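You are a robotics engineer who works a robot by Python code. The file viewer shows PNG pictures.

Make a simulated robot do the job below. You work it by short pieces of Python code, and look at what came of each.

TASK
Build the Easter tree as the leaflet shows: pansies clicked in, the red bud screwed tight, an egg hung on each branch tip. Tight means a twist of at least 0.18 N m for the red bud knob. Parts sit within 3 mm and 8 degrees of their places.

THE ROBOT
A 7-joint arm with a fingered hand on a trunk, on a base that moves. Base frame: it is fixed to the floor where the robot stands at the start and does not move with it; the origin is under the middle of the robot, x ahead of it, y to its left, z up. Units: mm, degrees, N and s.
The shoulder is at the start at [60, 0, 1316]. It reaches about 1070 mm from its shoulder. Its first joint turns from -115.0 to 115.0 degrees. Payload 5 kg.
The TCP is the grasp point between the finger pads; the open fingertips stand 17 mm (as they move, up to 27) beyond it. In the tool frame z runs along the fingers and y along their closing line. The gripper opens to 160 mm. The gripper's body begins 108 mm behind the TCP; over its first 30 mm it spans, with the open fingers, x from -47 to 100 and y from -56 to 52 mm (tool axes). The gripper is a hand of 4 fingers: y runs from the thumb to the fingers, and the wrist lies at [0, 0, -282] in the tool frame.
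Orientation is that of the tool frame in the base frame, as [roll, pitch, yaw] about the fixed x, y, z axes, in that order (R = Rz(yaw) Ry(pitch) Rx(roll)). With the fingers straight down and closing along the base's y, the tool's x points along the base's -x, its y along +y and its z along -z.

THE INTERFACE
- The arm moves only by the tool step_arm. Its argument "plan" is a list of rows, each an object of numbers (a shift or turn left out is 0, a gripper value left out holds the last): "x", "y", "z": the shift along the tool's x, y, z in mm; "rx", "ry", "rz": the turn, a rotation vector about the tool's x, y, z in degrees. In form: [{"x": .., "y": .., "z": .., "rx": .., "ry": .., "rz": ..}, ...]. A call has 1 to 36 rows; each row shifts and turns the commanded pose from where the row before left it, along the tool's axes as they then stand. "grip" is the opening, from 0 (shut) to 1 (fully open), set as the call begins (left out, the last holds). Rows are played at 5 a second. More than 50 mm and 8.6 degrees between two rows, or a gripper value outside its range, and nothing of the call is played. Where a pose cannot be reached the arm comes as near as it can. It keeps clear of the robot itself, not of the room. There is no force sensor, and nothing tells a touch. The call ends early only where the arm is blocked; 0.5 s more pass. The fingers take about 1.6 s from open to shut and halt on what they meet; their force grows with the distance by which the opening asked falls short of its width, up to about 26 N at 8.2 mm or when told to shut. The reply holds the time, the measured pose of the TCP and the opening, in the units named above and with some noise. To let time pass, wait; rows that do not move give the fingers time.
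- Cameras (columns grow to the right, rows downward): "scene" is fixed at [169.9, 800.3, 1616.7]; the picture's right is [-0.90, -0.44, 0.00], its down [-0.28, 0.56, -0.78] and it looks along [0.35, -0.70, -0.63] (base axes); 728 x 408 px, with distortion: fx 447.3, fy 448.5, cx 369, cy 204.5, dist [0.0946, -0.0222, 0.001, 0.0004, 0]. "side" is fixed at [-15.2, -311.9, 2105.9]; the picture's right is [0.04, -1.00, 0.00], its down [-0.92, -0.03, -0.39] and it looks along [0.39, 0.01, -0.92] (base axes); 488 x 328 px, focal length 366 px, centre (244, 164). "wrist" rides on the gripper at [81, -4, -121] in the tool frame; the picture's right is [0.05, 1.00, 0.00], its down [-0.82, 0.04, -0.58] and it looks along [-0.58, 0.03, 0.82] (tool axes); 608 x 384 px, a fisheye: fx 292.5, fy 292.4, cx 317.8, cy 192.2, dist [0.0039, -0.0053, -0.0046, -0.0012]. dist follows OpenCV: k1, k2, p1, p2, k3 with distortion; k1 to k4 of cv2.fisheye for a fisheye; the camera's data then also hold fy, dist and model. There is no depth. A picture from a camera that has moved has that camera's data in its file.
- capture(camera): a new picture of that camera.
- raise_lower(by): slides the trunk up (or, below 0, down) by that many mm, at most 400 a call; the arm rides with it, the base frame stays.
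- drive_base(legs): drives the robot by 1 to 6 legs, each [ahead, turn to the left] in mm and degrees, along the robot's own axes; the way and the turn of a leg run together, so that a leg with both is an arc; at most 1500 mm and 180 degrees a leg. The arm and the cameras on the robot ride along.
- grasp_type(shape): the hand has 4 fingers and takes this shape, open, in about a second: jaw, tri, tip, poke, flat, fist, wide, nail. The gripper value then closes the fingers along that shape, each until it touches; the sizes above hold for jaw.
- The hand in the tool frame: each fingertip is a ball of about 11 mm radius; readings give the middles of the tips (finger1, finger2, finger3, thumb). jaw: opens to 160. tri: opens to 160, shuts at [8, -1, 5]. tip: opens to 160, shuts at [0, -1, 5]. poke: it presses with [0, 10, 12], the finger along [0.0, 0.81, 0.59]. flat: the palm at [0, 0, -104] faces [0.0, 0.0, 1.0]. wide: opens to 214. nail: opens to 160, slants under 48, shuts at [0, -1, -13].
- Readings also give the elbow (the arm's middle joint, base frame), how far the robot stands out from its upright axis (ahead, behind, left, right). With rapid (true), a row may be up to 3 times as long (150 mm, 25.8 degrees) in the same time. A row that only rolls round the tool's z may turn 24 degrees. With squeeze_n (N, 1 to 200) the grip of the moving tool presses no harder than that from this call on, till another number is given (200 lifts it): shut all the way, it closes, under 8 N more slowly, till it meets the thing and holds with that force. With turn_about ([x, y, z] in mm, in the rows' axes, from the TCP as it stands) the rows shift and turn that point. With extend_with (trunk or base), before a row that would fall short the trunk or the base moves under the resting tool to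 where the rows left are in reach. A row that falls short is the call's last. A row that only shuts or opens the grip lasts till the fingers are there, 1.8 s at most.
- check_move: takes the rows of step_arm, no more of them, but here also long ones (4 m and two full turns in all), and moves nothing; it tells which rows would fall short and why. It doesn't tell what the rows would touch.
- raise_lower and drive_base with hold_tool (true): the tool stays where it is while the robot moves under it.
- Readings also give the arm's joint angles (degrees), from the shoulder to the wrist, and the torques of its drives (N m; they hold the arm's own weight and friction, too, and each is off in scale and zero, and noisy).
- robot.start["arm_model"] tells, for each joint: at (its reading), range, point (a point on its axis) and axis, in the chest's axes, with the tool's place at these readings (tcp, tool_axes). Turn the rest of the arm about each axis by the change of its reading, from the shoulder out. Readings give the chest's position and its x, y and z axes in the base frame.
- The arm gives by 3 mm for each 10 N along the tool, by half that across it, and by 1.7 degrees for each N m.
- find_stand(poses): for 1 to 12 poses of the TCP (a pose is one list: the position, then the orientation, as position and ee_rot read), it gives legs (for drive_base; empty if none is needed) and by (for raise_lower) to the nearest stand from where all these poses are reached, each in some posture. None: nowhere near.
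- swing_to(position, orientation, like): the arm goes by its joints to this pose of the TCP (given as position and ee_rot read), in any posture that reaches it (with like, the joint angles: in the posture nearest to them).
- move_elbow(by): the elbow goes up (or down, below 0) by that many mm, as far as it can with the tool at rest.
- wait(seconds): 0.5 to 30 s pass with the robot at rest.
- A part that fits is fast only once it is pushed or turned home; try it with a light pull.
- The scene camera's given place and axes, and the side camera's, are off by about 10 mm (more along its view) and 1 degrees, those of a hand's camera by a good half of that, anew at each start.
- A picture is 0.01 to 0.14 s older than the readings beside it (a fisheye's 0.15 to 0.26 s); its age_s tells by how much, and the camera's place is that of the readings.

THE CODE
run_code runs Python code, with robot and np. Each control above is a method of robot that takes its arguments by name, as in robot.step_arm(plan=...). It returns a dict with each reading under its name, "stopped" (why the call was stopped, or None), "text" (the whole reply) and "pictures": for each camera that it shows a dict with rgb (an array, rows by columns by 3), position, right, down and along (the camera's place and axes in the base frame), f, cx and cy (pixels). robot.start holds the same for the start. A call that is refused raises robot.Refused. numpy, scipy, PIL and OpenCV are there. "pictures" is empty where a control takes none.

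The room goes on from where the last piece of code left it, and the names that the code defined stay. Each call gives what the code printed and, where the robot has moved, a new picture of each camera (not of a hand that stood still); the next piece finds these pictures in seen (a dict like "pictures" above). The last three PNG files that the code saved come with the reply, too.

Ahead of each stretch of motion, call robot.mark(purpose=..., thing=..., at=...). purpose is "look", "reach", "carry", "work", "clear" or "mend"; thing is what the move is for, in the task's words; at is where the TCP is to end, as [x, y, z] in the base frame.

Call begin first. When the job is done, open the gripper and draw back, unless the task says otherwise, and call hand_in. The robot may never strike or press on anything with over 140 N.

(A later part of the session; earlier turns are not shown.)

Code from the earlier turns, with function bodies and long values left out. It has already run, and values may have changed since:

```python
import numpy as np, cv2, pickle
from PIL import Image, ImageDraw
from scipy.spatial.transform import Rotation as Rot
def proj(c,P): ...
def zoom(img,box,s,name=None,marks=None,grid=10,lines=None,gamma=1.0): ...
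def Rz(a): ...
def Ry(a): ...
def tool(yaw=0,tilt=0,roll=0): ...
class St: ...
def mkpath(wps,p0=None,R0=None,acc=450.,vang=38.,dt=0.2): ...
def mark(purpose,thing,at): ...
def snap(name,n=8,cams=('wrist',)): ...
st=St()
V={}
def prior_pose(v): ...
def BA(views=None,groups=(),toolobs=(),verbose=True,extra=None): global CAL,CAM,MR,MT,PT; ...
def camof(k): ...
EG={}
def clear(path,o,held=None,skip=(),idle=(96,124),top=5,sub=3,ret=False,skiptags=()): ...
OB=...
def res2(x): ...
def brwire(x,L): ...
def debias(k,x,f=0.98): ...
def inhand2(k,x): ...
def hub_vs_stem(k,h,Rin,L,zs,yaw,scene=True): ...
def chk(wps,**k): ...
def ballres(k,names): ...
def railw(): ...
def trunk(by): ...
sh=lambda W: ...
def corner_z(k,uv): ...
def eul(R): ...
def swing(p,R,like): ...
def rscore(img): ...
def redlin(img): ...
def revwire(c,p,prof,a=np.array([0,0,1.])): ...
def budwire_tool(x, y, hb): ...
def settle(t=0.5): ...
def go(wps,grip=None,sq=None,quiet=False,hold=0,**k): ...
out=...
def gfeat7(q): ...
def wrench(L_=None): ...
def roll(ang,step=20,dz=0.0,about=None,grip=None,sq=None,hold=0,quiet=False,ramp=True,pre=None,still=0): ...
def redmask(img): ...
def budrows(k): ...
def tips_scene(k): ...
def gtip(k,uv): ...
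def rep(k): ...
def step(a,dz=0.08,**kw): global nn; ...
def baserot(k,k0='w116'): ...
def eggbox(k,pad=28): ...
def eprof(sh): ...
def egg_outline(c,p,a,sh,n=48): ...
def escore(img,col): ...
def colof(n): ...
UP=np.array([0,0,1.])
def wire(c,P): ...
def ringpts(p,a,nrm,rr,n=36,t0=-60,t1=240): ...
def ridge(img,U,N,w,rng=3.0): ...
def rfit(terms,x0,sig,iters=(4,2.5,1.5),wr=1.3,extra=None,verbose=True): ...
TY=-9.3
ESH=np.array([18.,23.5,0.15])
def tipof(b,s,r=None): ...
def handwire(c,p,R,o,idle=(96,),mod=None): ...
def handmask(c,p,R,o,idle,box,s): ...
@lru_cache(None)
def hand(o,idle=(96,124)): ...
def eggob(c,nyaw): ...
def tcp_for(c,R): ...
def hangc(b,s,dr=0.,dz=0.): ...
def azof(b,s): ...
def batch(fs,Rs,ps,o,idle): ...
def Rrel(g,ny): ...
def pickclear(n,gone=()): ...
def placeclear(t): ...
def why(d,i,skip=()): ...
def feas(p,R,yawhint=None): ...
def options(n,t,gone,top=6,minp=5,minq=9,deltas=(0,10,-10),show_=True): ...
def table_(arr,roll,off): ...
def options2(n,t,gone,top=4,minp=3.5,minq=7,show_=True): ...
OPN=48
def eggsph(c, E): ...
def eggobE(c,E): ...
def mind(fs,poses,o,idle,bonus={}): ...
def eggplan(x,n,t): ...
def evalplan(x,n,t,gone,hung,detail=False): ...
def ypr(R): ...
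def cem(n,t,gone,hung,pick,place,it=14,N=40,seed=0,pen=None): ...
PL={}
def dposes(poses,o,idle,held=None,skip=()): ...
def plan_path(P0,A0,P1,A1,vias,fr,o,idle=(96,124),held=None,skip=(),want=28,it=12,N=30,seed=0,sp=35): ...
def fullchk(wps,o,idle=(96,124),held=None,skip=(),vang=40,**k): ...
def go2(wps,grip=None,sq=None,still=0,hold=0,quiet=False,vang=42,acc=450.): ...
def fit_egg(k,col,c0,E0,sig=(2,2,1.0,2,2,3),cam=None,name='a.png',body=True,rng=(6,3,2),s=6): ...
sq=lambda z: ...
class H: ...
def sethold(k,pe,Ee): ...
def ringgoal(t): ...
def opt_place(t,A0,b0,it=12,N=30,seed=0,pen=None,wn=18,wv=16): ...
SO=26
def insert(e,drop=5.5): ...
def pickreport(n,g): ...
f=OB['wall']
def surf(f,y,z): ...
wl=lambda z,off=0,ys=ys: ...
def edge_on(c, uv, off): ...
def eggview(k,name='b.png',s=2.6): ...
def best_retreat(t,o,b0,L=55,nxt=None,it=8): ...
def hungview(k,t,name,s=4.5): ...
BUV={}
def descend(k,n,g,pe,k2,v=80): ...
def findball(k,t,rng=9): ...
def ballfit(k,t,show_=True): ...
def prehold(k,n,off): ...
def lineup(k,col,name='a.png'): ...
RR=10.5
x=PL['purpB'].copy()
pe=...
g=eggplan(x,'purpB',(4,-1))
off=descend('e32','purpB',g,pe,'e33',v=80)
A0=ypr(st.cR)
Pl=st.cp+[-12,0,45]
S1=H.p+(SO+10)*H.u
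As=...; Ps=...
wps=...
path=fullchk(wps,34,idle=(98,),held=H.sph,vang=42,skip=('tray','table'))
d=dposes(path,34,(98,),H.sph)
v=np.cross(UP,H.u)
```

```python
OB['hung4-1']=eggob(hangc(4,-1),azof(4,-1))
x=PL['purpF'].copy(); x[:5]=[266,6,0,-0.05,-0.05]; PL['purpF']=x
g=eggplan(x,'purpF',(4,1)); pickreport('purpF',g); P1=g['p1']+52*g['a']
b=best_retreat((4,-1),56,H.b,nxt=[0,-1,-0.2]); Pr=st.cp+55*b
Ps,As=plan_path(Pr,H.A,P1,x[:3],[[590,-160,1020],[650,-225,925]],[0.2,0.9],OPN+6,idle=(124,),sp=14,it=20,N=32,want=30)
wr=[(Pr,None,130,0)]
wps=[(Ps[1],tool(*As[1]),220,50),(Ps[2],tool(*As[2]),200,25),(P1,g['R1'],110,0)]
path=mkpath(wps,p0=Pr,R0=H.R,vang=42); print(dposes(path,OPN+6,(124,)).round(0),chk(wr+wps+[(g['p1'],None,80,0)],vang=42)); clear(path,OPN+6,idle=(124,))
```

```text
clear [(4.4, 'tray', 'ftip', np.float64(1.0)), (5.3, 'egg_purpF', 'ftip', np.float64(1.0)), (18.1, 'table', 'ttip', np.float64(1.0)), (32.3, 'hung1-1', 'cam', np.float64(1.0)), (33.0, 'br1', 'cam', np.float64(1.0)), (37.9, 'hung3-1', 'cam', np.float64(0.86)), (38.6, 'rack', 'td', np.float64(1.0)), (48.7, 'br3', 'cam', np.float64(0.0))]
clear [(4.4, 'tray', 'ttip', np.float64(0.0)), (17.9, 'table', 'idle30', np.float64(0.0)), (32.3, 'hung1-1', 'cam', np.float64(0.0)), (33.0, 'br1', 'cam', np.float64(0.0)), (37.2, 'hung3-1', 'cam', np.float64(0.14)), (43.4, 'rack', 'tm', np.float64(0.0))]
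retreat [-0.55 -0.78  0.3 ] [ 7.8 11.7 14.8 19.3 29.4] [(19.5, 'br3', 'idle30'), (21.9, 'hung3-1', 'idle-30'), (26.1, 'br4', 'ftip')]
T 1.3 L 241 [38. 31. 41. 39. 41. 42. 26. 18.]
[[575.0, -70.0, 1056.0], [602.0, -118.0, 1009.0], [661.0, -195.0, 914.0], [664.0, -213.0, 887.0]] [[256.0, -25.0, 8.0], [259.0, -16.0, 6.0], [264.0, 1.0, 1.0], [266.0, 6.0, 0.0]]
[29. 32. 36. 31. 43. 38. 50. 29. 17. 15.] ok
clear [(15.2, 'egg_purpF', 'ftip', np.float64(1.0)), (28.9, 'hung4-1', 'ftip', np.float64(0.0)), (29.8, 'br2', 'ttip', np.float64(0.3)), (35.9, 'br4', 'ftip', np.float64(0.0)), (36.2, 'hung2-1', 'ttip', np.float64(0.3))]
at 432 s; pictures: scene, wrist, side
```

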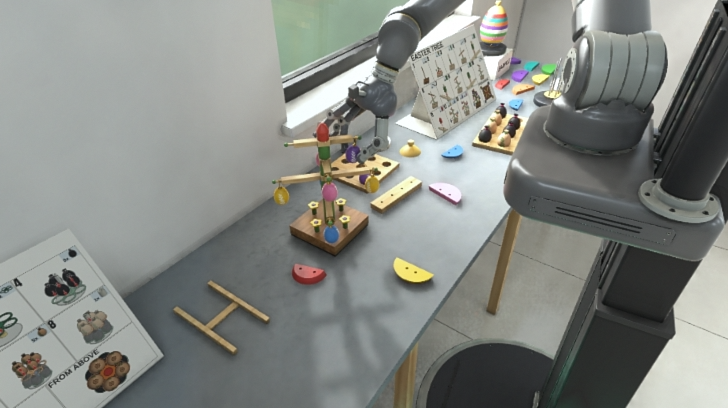

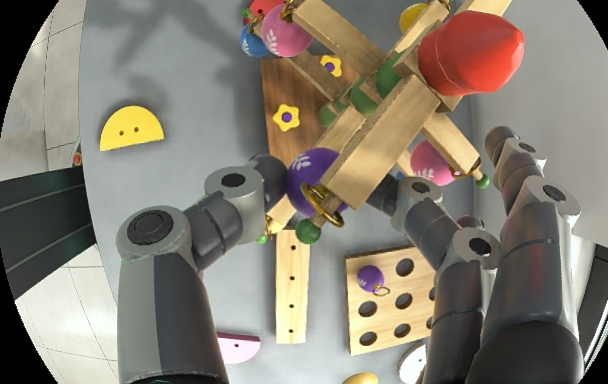

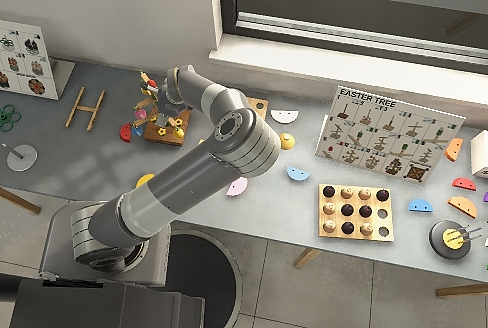

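```python
wps=[([600,-130,1015],tool(259,-16,6),220,50),([659,-203,918],tool(264,2,1),200,20),(P1,g['R1'],110,0)]
path=mkpath(wps,p0=Pr,R0=H.R,vang=42); d=dposes(path,OPN+6,(124,)); ok=chk(wr+wps+[(g['p1'],None,80,0)],vang=42); print(d.round(0),ok)
if ok=='ok' and d[:-3].min()>24:
    mark('clear','purple egg',Pr)
    go2(wr,grip=56/160,still=3,hold=1)
    snap('e36',1,('wrist','scene')); hungview('e36',(4,-1),'c.png')
    mark('reach','purple egg',g['p1'])
    go2(wps,grip=OPN/160,hold=2)
    snap('e37',6); pe,Ee=fit_egg('e37','purp',EG['purpF'],Rz(TY)@Ry(3.0)@Rz(90)); print(wrench())
```

```text
[29. 33. 41. 41. 54. 48. 52. 29. 17. 15.] ok
t 435.2 stopped None pos [575.7, -69.8, 1056.8] cmd [ 574.7  -69.6 1055.7] dp [ 1.  -0.2  1.1] drot [ 0.18  0.22 -0.08]
  open 55.0 tip tips [[30.8, 123.4, -14.8], [0.1, 37.6, 5.7], [-30.6, 123.7, -13.6], [-0.9, -40.0, 3.8]]
  q [83.3, 56.8, 70.3, 127.5, -61.7, 38.6, 24.4] tau [1.55, -26.27, 14.95, -3.58, 0.18, -0.48, 0.05] elbow [205.8, -322.0, 1516.5] chest [69.3, -0.4, 1315.7]
t 437.7 stopped None pos [663.5, -213.5, 887.6] cmd [ 663.6 -212.8  887.3] dp [-0.1 -0.7  0.3] drot [ 0.21  0.18 -0.22]
  open 49.9 tip tips [[30.3, 124.1, -15.1], [0.2, 34.4, 5.3], [-30.4, 125.0, -14.3], [-0.5, -36.7, 4.4]]
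  q [49.3, 67.0, 41.0, 94.7, -82.7, 54.3, 17.3] tau [1.71, -42.94, 12.84, -3.75, -0.16, -0.06, 0.19] elbow [390.6, -261.1, 1438.6] chest [69.8, -0.1, 1317.4]
egg fit d [ 1.3  0.6 -0.1 -0.6 -0.2  0.1] pts 54 48
('F on hand', array([-0.5,  0.1, -1.2]), 'Mz', np.float64(0.04), 'res7', np.float64(0.08))
at 438 s; pictures: scene, wrist, side, c.png, a.png
```

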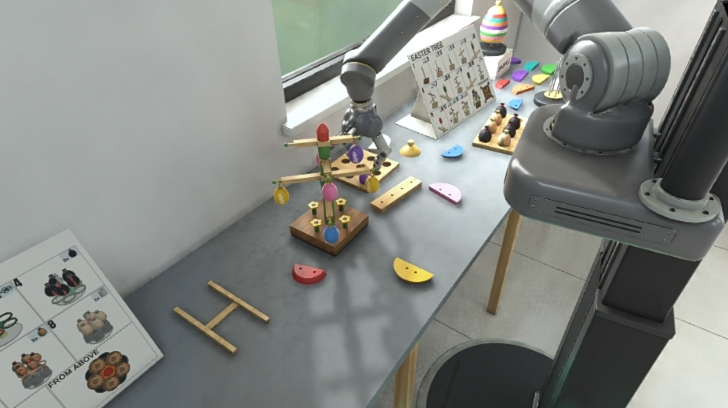

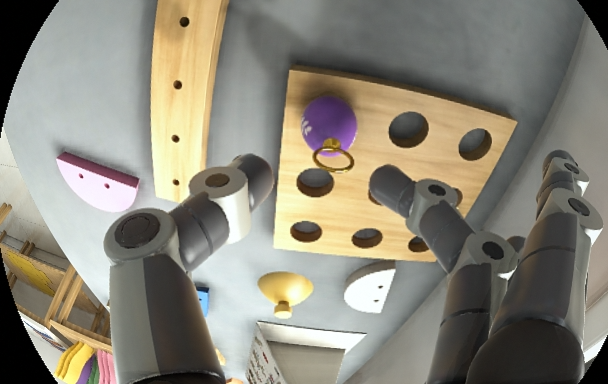

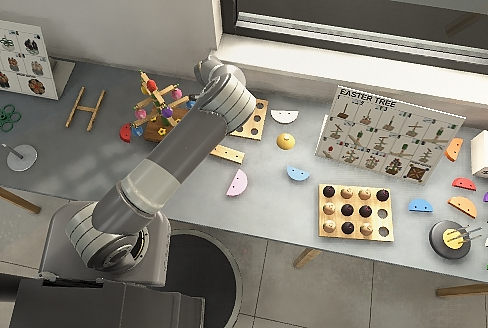

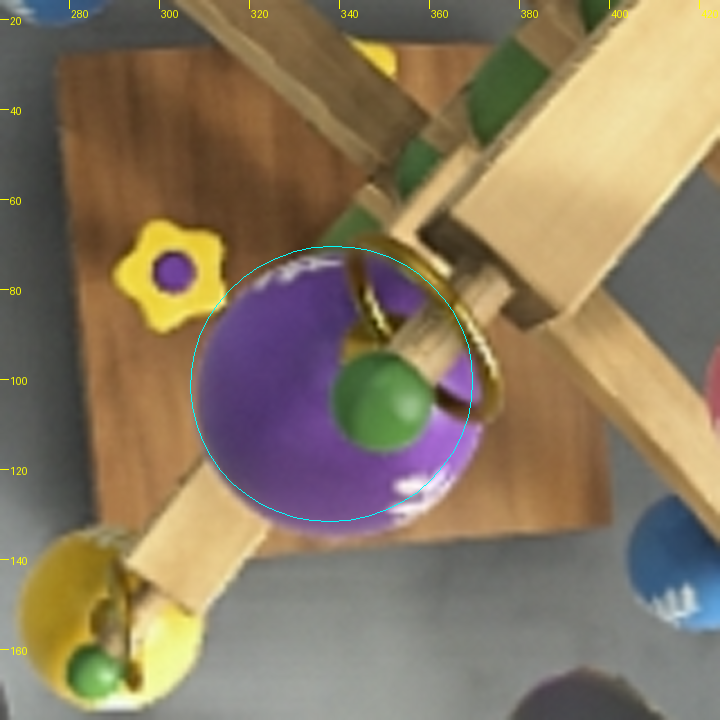

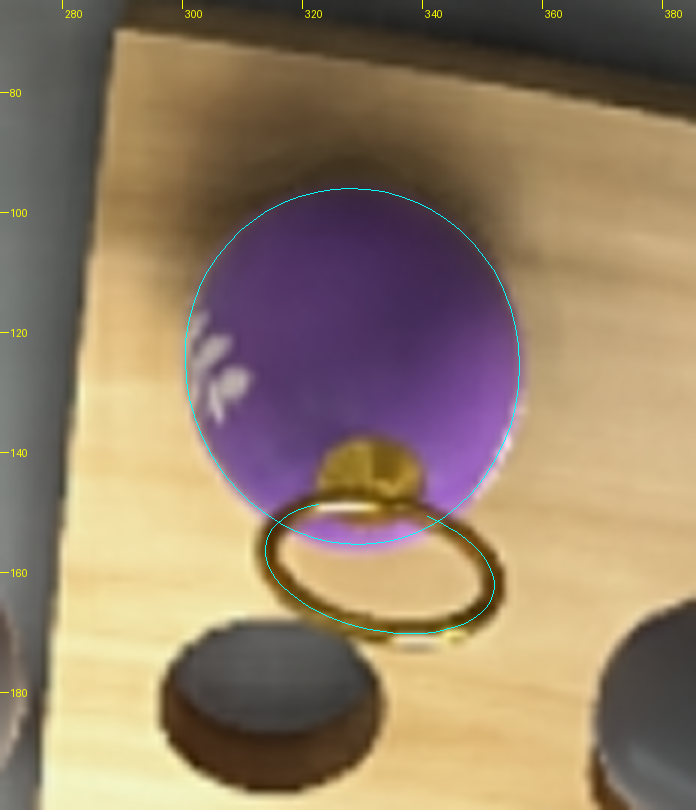

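```python
off=descend('e37','purpF',g,pe,'e38',v=100)
prehold('e38','purpF',off); print(H.c,H.ring)
opt_place((4,1),[221,6,0],g['b'],wn=5,wv=8,it=10,N=30)
A0=ypr(st.cR); Pl=st.cp+[0,-3,40]; S1=H.p+(SO+8)*H.u
Ps,As=plan_path(Pl,A0,S1,H.A,[[700,-200,1060],[765,-20,1160],[775,105,1080]],[0.3,0.8,1.0],34,idle=(98,),held=H.sph,sp=14,it=24,N=32,want=32)
wps=[(st.cp+[0,0,14],st.cR,55,6),(Pl,st.cR,150,16)]+[(Ps[i],tool(*As[i]),220,bl) for i,bl in ((1,70),(2,60),(3,30))]+[(S1,H.R,120,6),(H.p+SO*H.u,H.R,60,0)]
path=fullchk(wps,34,idle=(98,),held=H.sph,vang=42,skip=('tray','table')); d=dposes(path,34,(98,),H.sph); print(d.round(0)); print(chk(wps+[(H.p,None,50,0)],vang=42))
print('ring',[round(float(min(f((p+R@H.ring)[None])[0] for f in OB.values()))) for p,R in path[-9:]])
```

```text
target [ 667.6 -208.9  834.8] planned [ 666.2 -210.2  835.3]
t 439.1 stopped None pos [668.2, -208.6, 837.1] cmd [ 667.6 -208.9  834.8] dp [0.6 0.3 2.3] drot [ 0.21  0.18 -0.32]
  open 49.9 tip tips [[30.3, 124.1, -15.1], [0.2, 34.4, 5.3], [-30.4, 125.0, -14.3], [-0.5, -36.7, 4.4]]
  q [46.3, 72.5, 37.7, 90.7, -84.2, 51.1, 19.8] tau [1.25, -42.43, 12.21, -4.05, -0.07, 0.0, 0.02] elbow [409.0, -257.0, 1403.5] chest [69.8, -0.2, 1317.4]
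egg fit d [ 1.1  0.8 -0.1 -0.6 -0.3 -0.3] pts 49 47
egg off the pinch: base [-0.3 -0.1 -1. ] tool [-0.  -0.3  1. ] ('F on hand', array([-0.5, -0.3,  0.1]), 'Mz', np.float64(-0.05), 'res7', np.float64(-0.09))
[-0.230207    0.50272806  6.71440099] [ -3.84562214   2.11788863 -30.37481617]
   place [221.   6.   3.] [(22.0, 'br4', 'td'), (26.6, 'br4', 'ftip'), (29.1, 'wall', 'idle30'), (37.1, 'bud', 'palm')] own 8.1 n 0 v 1 ret [0.8  0.14 0.58] [0.57 0.58 0.58]
T 3.1 L 636 [39. 32. 36. 54. 59. 60. 55. 52. 49. 41. 33. 34. 36. 34. 32. 32. 33. 32. 34. 38. 21.]
[[668.0, -212.0, 875.0], [699.0, -162.0, 1053.0], [756.0, 29.0, 1186.0], [775.0, 125.0, 1079.0], [750.0, 79.0, 1043.0]] [[266.0, 6.0, 0.0], [252.0, 6.0, 1.0], [237.0, 6.0, 2.0], [224.0, 6.0, 3.0], [221.0, 6.0, 3.0]]
clear [(10.6, 'br4', 'held', np.float64(1.0)), (28.7, 'br2', 'held', np.float64(1.0)), (30.4, 'hung1-1', 'cam', np.float64(0.0)), (30.9, 'hung2+1', 'held', np.float64(0.95)), (31.1, 'br1', 'cam', np.float64(0.0))]
19 rows ok
[-10.  -3.  14.  39.  31.  49.  59.  58.  52.  47.  34.  35.  35.  33.  33.  33.  36.  23.  16.  11.]
ok
ring [94, 105, 112, 90, 76, 59, 37, 17, 9]
at 439 s; pictures: scene, wrist, side, a.png
```

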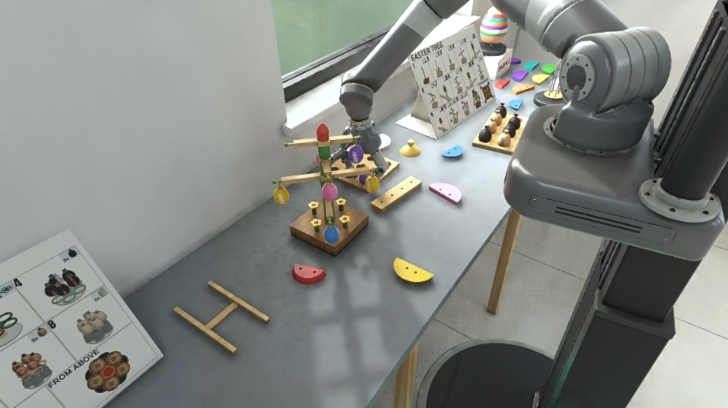

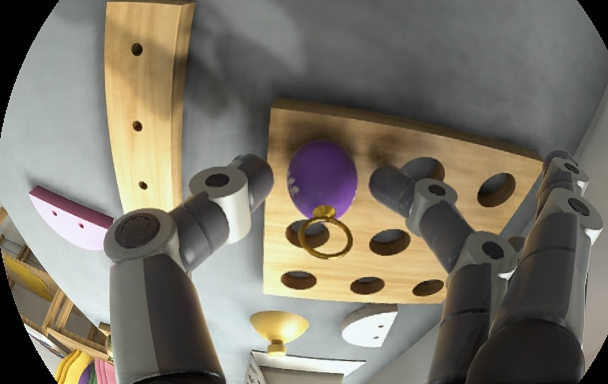

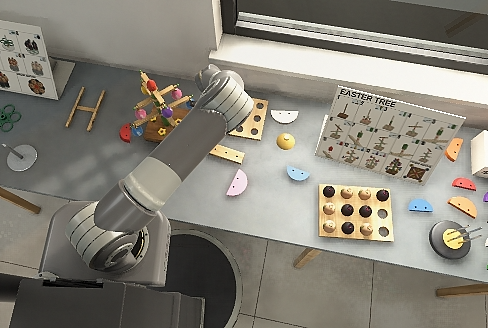

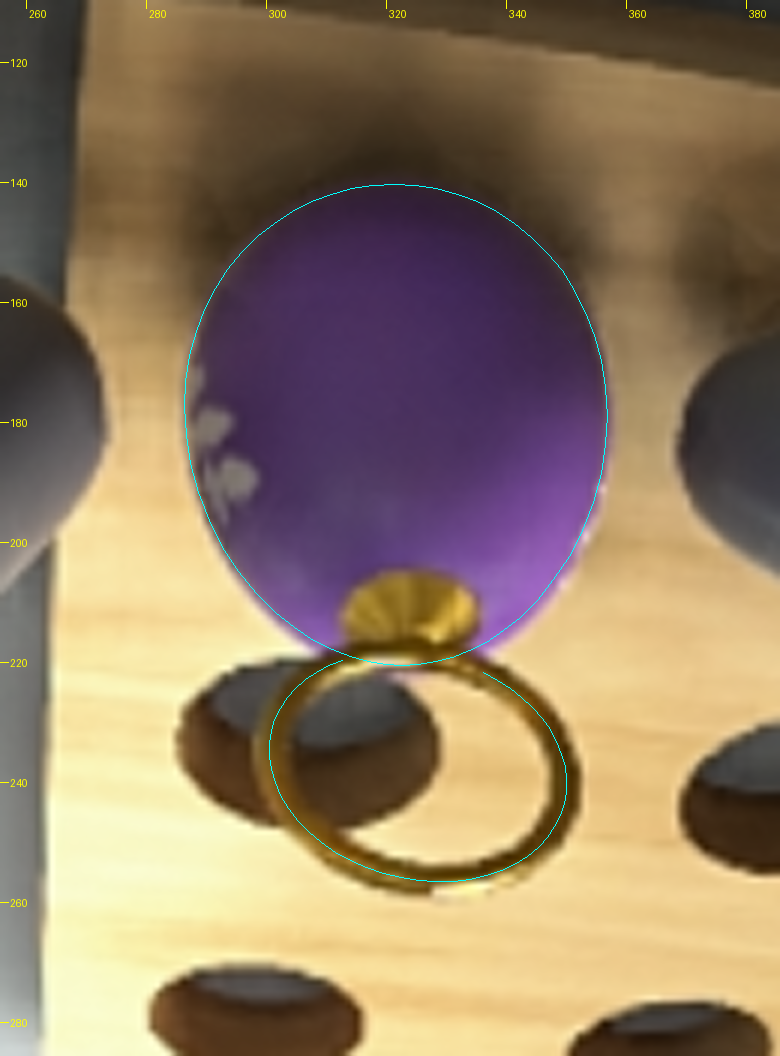

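```python
mark('carry','purple egg',H.p)
go2(wps,grip=0,sq=8,still=4,hold=2)
snap('e39',6,('wrist','scene')); e=lineup('e39','purp')
```

```text
t 444.8 stopped None pos [743.9, 74.9, 1042.8] cmd [ 743.    74.7 1042.7] dp [0.9 0.2 0.1] drot [0.02 0.   0.02]
  open 32.9 tip tips [[29.8, 94.1, 4.5], [0.7, 26.5, 6.1], [-29.5, 96.5, 4.6], [0.6, -27.4, 2.7]]
  q [19.8, 57.8, 46.9, 83.0, -71.1, 76.9, 66.5] tau [1.58, -42.7, 12.0, -6.99, -0.19, 0.25, 0.03] elbow [460.4, -88.7, 1499.1] chest [69.4, -0.5, 1315.5]
egg fit d [-0.6  0.4 -0.1  0.6 -0.4  0.4] pts 46 47
depth of fit past the prior 0.5 moved across 0.7
ball at [314.7 263.6] fill 0.49
ball: px off [-3.   6.5] shift [-2.9 -0.9  1.7]
ring from ball: out 17.6 side -1.5 up -1.2 n 1
at 445 s; pictures: scene, wrist, side, a.png
```

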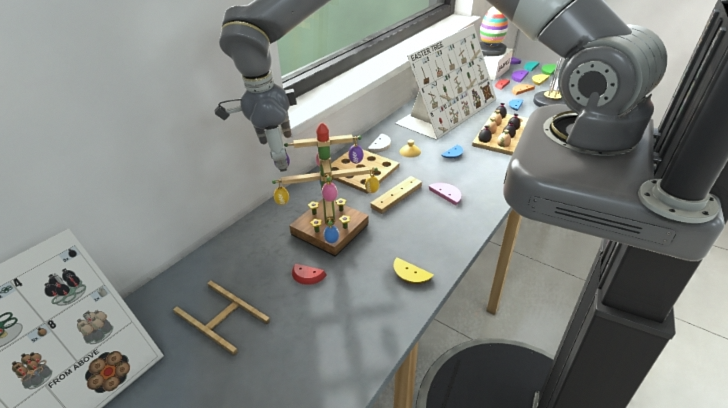

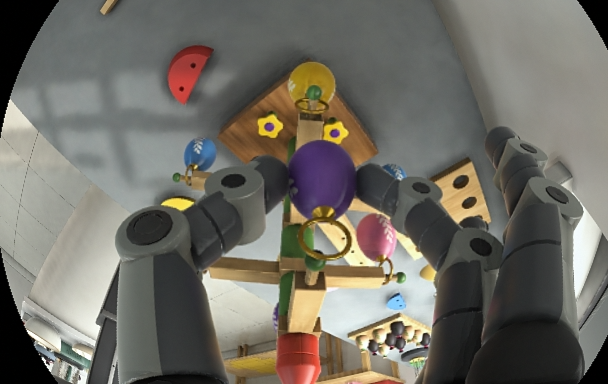

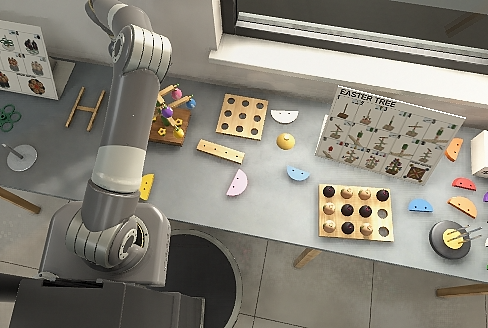

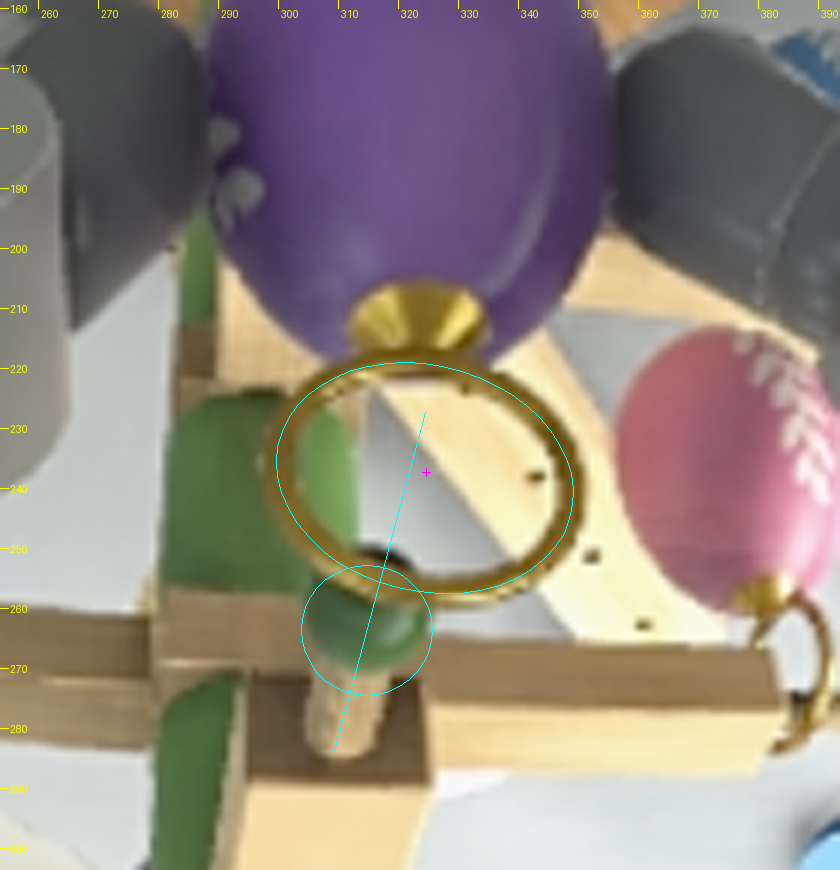

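```python
BUV['e39']=(315.0,260.2); e=lineup('e39','purp',name='c.png')
insert(e,drop=5.2)
snap('e40',6,('wrist','scene')); print(wrench())
zoom(V['e40']['rgb'],(275,195,370,290),9,'b.png',grid=10,gamma=0.7)
```

```text
egg fit d [-0.6  0.4 -0.1  0.6 -0.4  0.4] pts 46 47
depth of fit past the prior 0.5 moved across 0.7
ball: px off [-2.7  3.1] shift [-1.8  0.   0.8]
ring from ball: out 16.2 side -1.6 up -0.3 n 1
t 446.3 stopped None pos [720.3, 59.4, 1038.0] cmd [ 719.6   59.9 1037.8] dp [ 0.7 -0.5  0.2] drot [0.02 0.   0.12]
  open 32.9 tip tips [[29.8, 94.1, 4.5], [0.7, 26.5, 6.1], [-29.5, 96.5, 4.6], [0.6, -27.4, 2.7]]
  q [23.0, 55.5, 47.2, 89.3, -70.5, 73.3, 69.0] tau [1.6, -41.14, 12.15, -5.98, -0.2, 0.07, 0.13] elbow [450.3, -105.7, 1515.5] chest [69.1, -0.5, 1315.5]
('F on hand', array([-0.5,  0. ,  1.3]), 'Mz', np.float64(-0.04), 'res7', np.float64(-0.01))
at 446 s; pictures: scene, wrist, side, c.png, b.png
```

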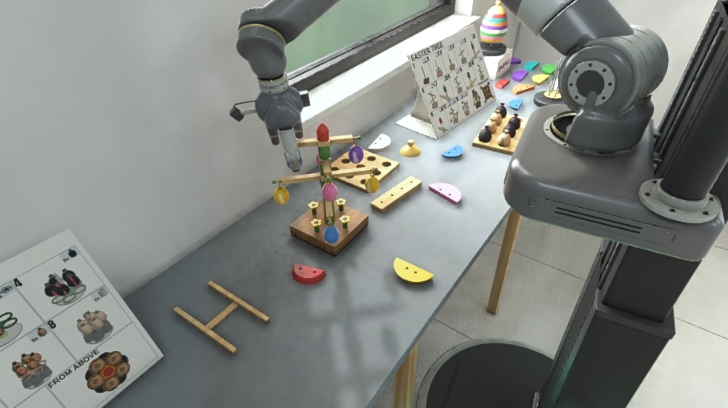

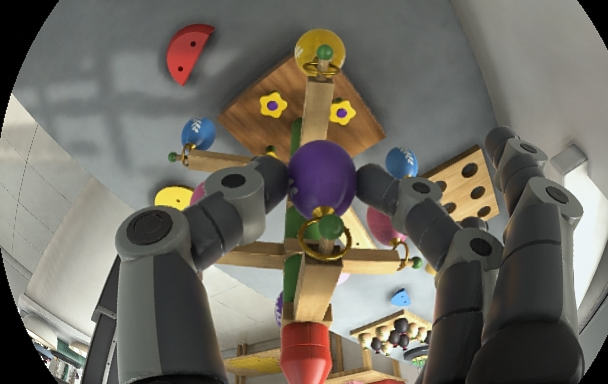

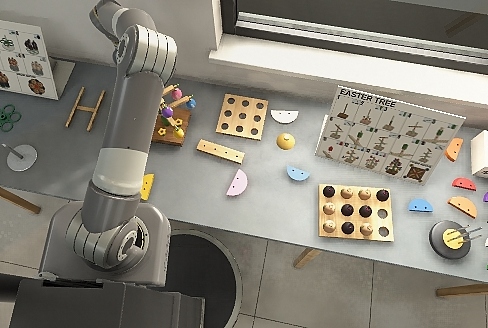

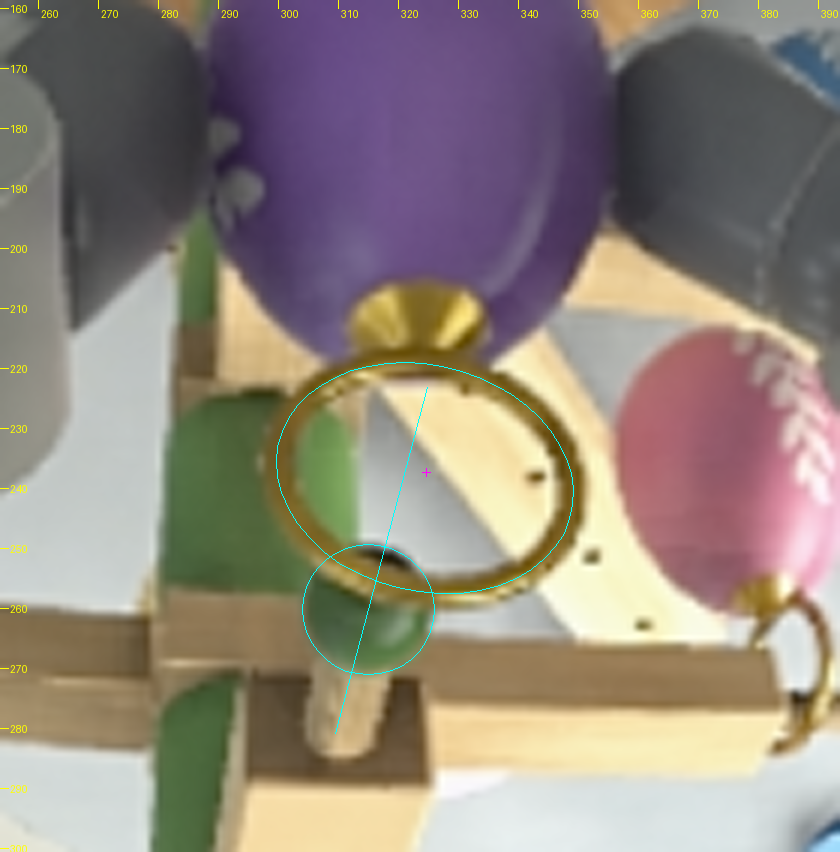

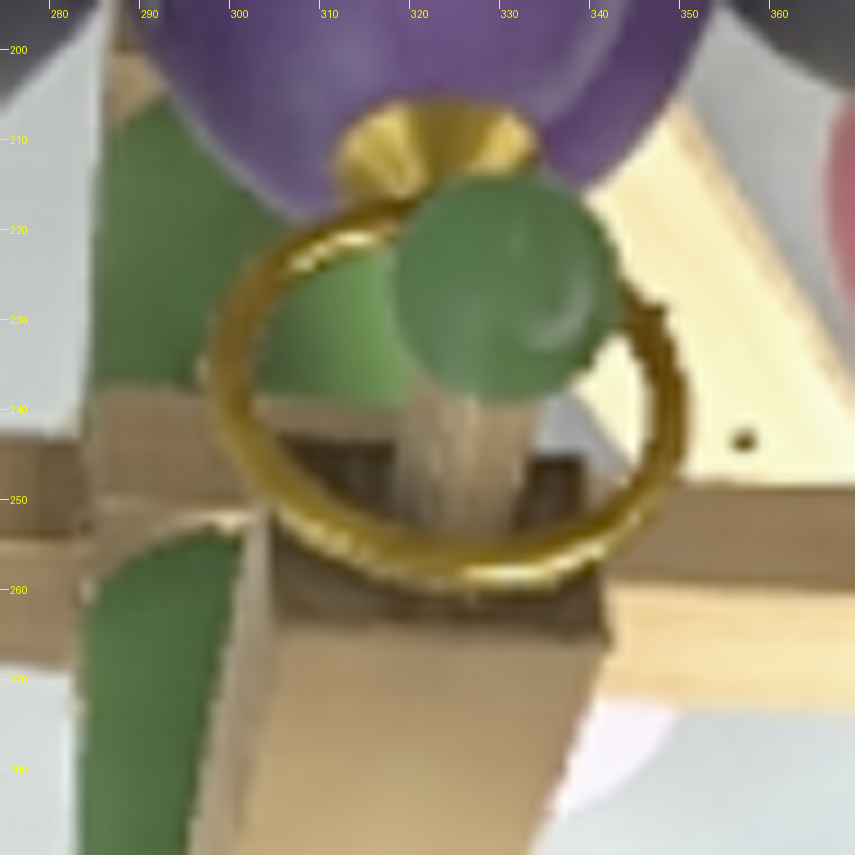

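```python
import io,contextlib
TCOL={1:'blue',2:'yel',3:'pink',4:'purp'}
def hungfit(k,t,tw0=0,s=7):
    with contextlib.redirect_stdout(io.StringIO()):
        Bm,wb=ballfit(k+'' ,t) if k not in BUV else (lambda sv:(BUV.pop(k),ballfit(k,t),BUV.__setitem__(k,sv))[1])(BUV[k])
    c=camof(k); az=azof(*t); u=Rz(az)[:,0]; img=V[k]['rgb'].astype(np.float32)
    def pose(x):
        E=Rz(az+x[1])@Rot.from_rotvec(np.radians([x[2],x[3],0])).as_matrix(); top=Bm-x[0]*u+[0,0,4.1+x[4]]; return top-RR*E[:,2],E
    fn=lambda x:ringpts(pose(x)[0],pose(x)[1][:,2],pose(x)[1][:,0],RR,48,-70,250)
    x,M=rfit([(c,img,fn)],[11.5,tw0,0,0,0],[3,15,3,3,0.5],iters=(6,4,2.5,2),wr=1.1,verbose=False)
    U=proj(c,fn(x)[0]); m=np.r_[U,wb]; ce=(m.min(0)+m.max(0))/2; h=max(26,(m.max(0)-m.min(0)).max()/2+8)
    im=zoom(img,(ce[0]-h,ce[1]-h,ce[0]+h,ce[1]+h),200/h,None,grid=0,gamma=0.75,lines=[U,wb]); ImageDraw.Draw(im).text((4,4),'%s %s s=%.1f tw=%.0f'%(k,t,x[0],x[1]),fill=(255,255,255))
    print(k,t,'s %.1f twist %.0f tilt %.0f %.0f'%tuple(x[:4]),int(M[0][2].sum())); return im
def sheet(ims,name,nc=4):
    W=Image.new('RGB',(405*nc,405*((len(ims)+nc-1)//nc)))
    for i,im in enumerate(ims): W.paste(im,(405*(i%nc),405*(i//nc)))
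    W.save(name)
L1=[('e6',(1,-1),0),('e29',(1,-1),0),('e30',(1,-1),0),('e11',(2,-1),-40),('e36',(2,-1),-40),('e16',(2,1),0),('e39',(2,1),0),('e40',(2,1),0),('e21',(1,1),0),('e24',(1,1),0),('e25',(1,1),0),('e26',(3,1),0),('e31',(3,-1),0),('e39',(3,-1),0),('e35',(3,-1),0),('e36',(4,-1),0)]
sheet([hungfit(*a) for a in L1],'a.png')
```

```text
e6 (1, -1) s 13.7 twist 8 tilt -3 -4 43
e29 (1, -1) s 12.6 twist 6 tilt 3 0 40
e30 (1, -1) s 11.5 twist -6 tilt -1 -2 39
e11 (2, -1) s 9.2 twist -44 tilt -0 -1 45
e36 (2, -1) s 9.6 twist -51 tilt 1 4 44
e16 (2, 1) s 11.7 twist 1 tilt 0 -0 42
e39 (2, 1) s 11.5 twist 1 tilt -1 2 48
e40 (2, 1) s 11.9 twist 1 tilt -0 -0 47
e21 (1, 1) s 13.1 twist 3 tilt -2 -1 39
e24 (1, 1) s 12.4 twist 3 tilt -1 1 47
e25 (1, 1) s 12.2 twist 4 tilt 0 2 46
e26 (3, 1) s 11.7 twist 4 tilt 1 -3 48
e31 (3, -1) s 13.6 twist -12 tilt -3 2 47
e39 (3, -1) s 13.7 twist -10 tilt 0 1 38
e35 (3, -1) s 16.0 twist -8 tilt 4 -1 35
e36 (4, -1) s 10.3 twist -13 tilt -7 -1 44
at 446 s; pictures: a.png
```

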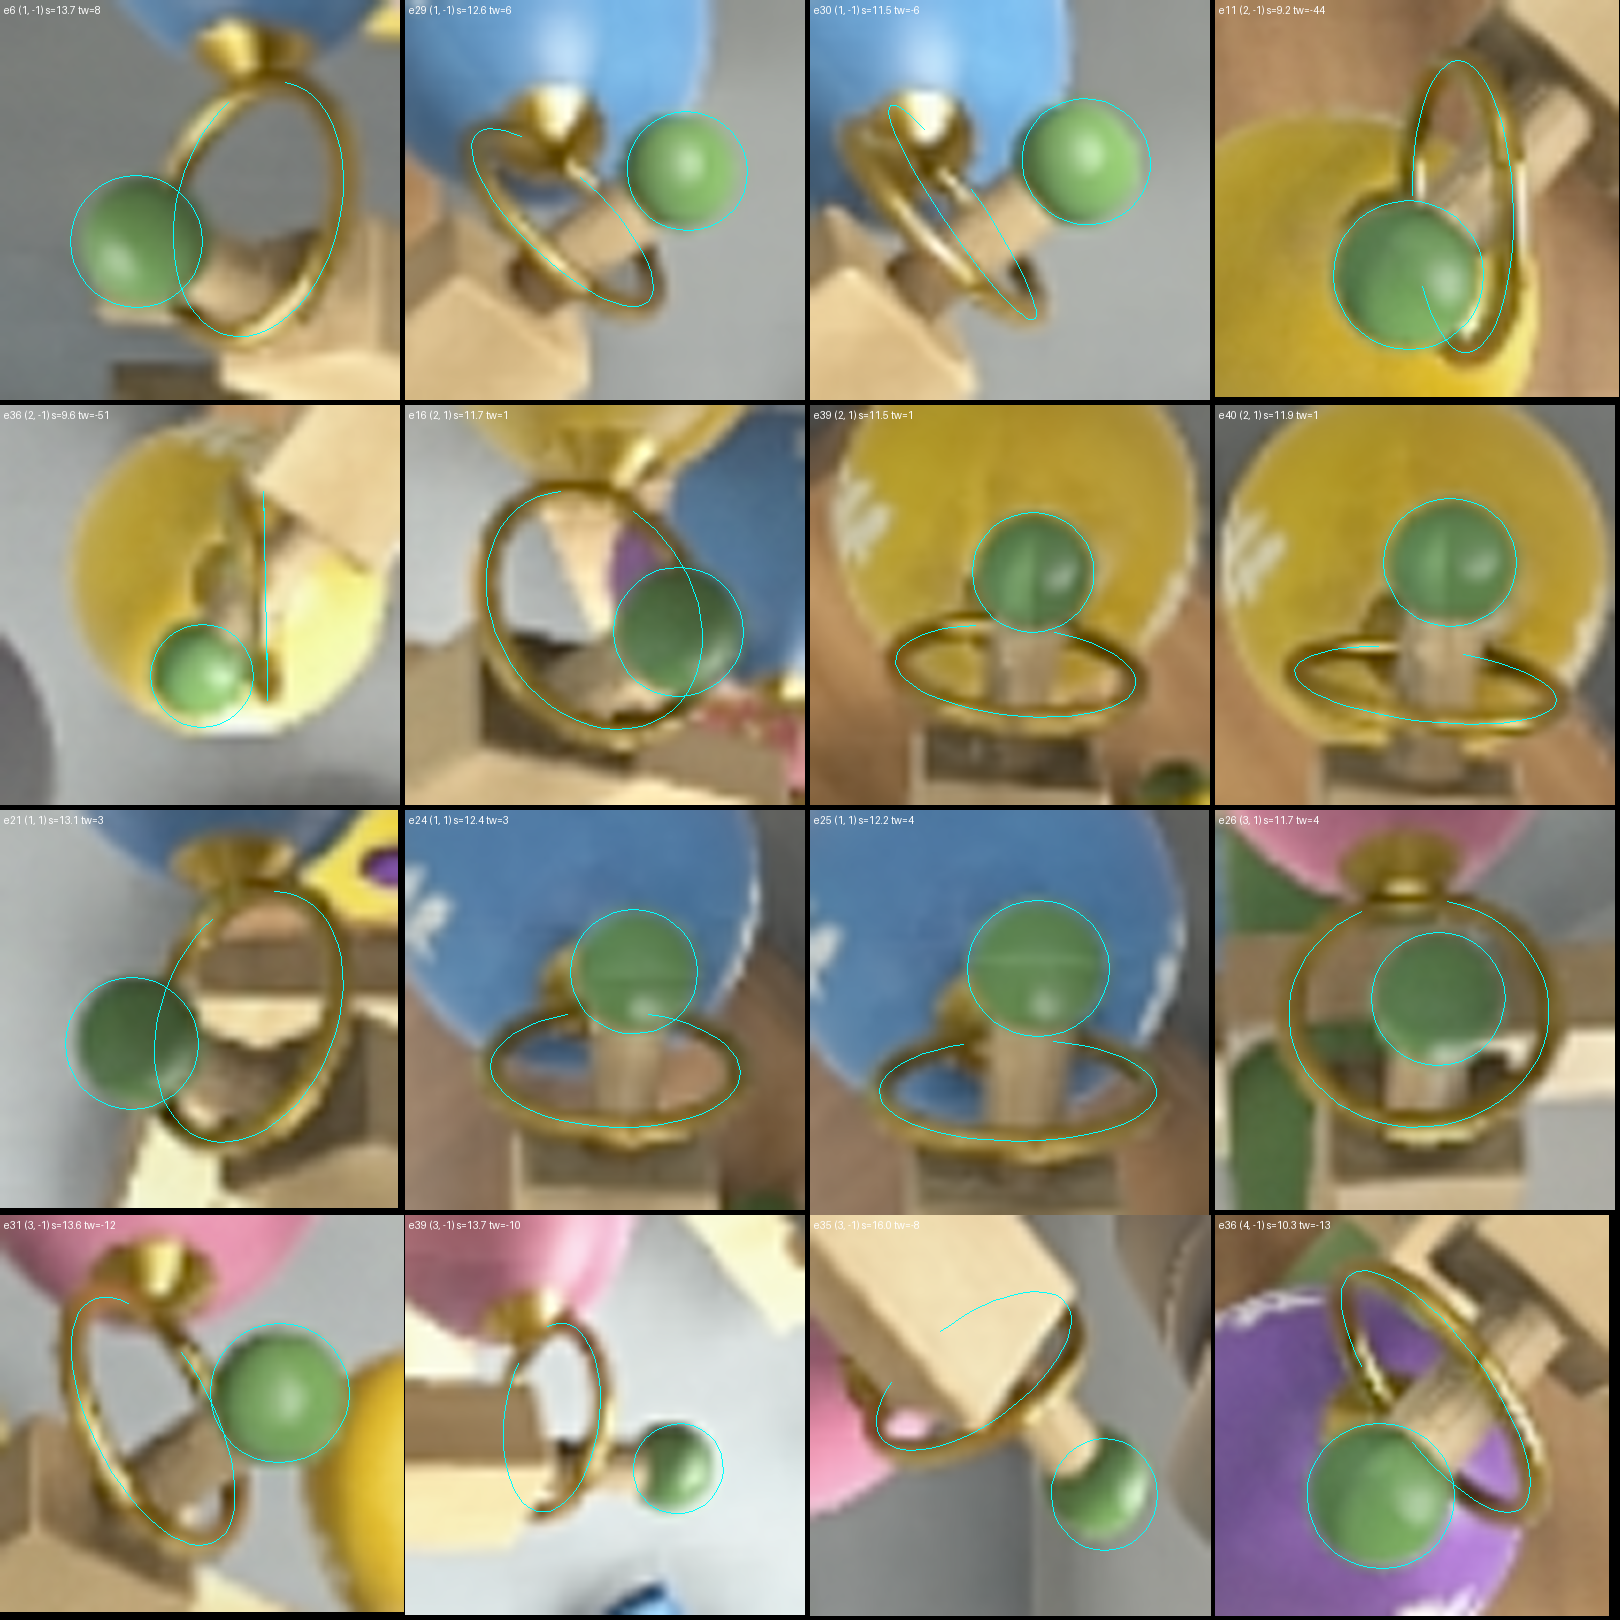

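```python
BUV['e40']=(330.7,226.4); e=lineup('e40','purp',name='c.png')
f=OB['leaflet']; print([c.cell_contents for c in f.__closure__])
LC=np.array([c.cell_contents for c in f.__closure__][0],float); out=[]
for k in V:
    if k.endswith('_scene') or k.endswith('_side'): continue
    try: c=camof(k)
    except: continue
    u=proj(c,LC)[0]; d=LC-c['position']
    if 20<u[0]<590 and 20<u[1]<365 and d[0]>60: out.append((round(np.linalg.norm(d)),k,u.round(0),d.round(0)))
print(sorted(out,key=lambda r:r[0])[:8]); print([k for k in V if k[0] not in 'wte'])
```

```text
egg fit d [-0.5  0.5  0.1  0.3 -0.2  1.3] pts 43 39
depth of fit past the prior 0.1 moved across 0.8
ball: px off [-4.5  3.3] shift [-2.1  0.4  0.5]
ring from ball: out -11.9 side -0.0 up -4.8 n 2
Traceback (most recent call last):
  File "code268", line 2, in <module>
    f=OB['leaflet']; print([c.cell_contents for c in f.__closure__])
                                                     ^^^^^^^^^^^^^
TypeError: 'NoneType' object is not iterable
at 446 s; pictures: c.png
```

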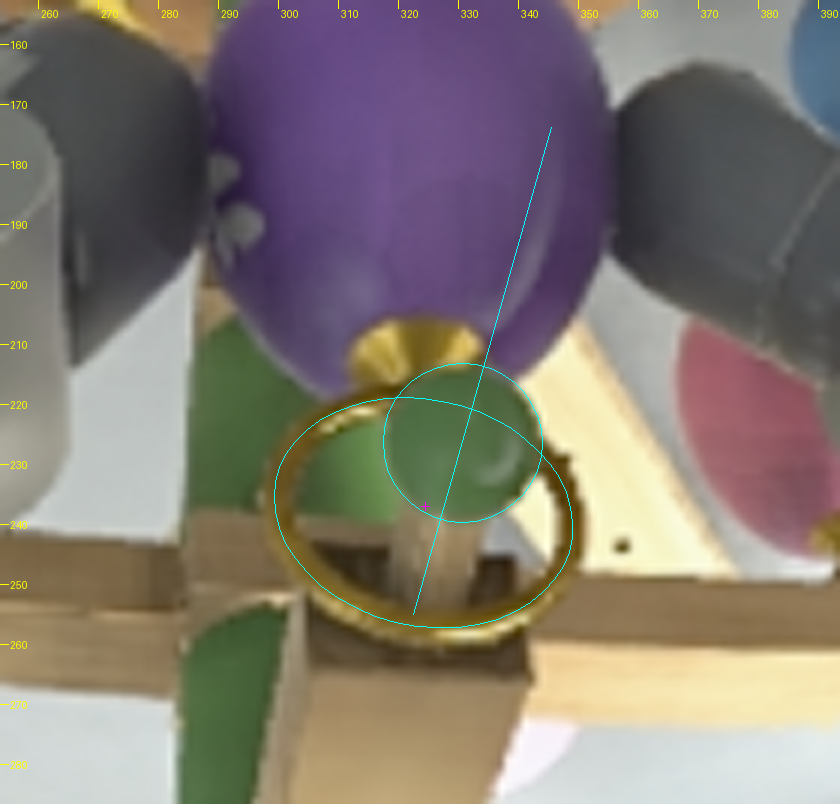

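```python
LC=np.array([720,-800,930.]); out=[]
for k in V:
    if k.endswith('_scene') or k.endswith('_side'): continue
    try: c=camof(k)
    except: continue
    u=proj(c,LC)[0]; d=LC-c['position']
    if 20<u[0]<590 and 20<u[1]<365 and d[0]>120: out.append((round(np.linalg.norm(d)),k,u.round(0),d.round(0)))
out=sorted(out,key=lambda r:r[0]); print(out[:8]); print([k for k in V if k[0] not in 'wte'])
for (dd,k,u,_),nm in zip(out[:2],('a.png','b.png')): zoom(V[k]['rgb'],(u[0]-170,u[1]-140,u[0]+170,u[1]+140),4,nm,grid=20)
```

```text
[(382, 'w2', array([316., 228.]), array([ 354.,  -88., -114.])), (389, 'w59', array([145., 176.]), array([ 260., -285.,   45.])), (407, 'w72', array([ 70., 347.]), array([ 301., -275.,    6.])), (413, 'w57', array([ 40., 143.]), array([ 298., -286.,    3.])), (413, 'w58', array([ 40., 143.]), array([ 298., -286.,    3.])), (415, 'w71', array([ 83., 316.]), array([ 309., -273.,  -41.])), (433, 'w3', array([392., 252.]), array([ 200., -378.,  -64.])), (558, 'w94', array([522.,  41.]), array([ 361., -426.,  -10.]))]
[]
at 446 s; pictures: a.png, b.png
```

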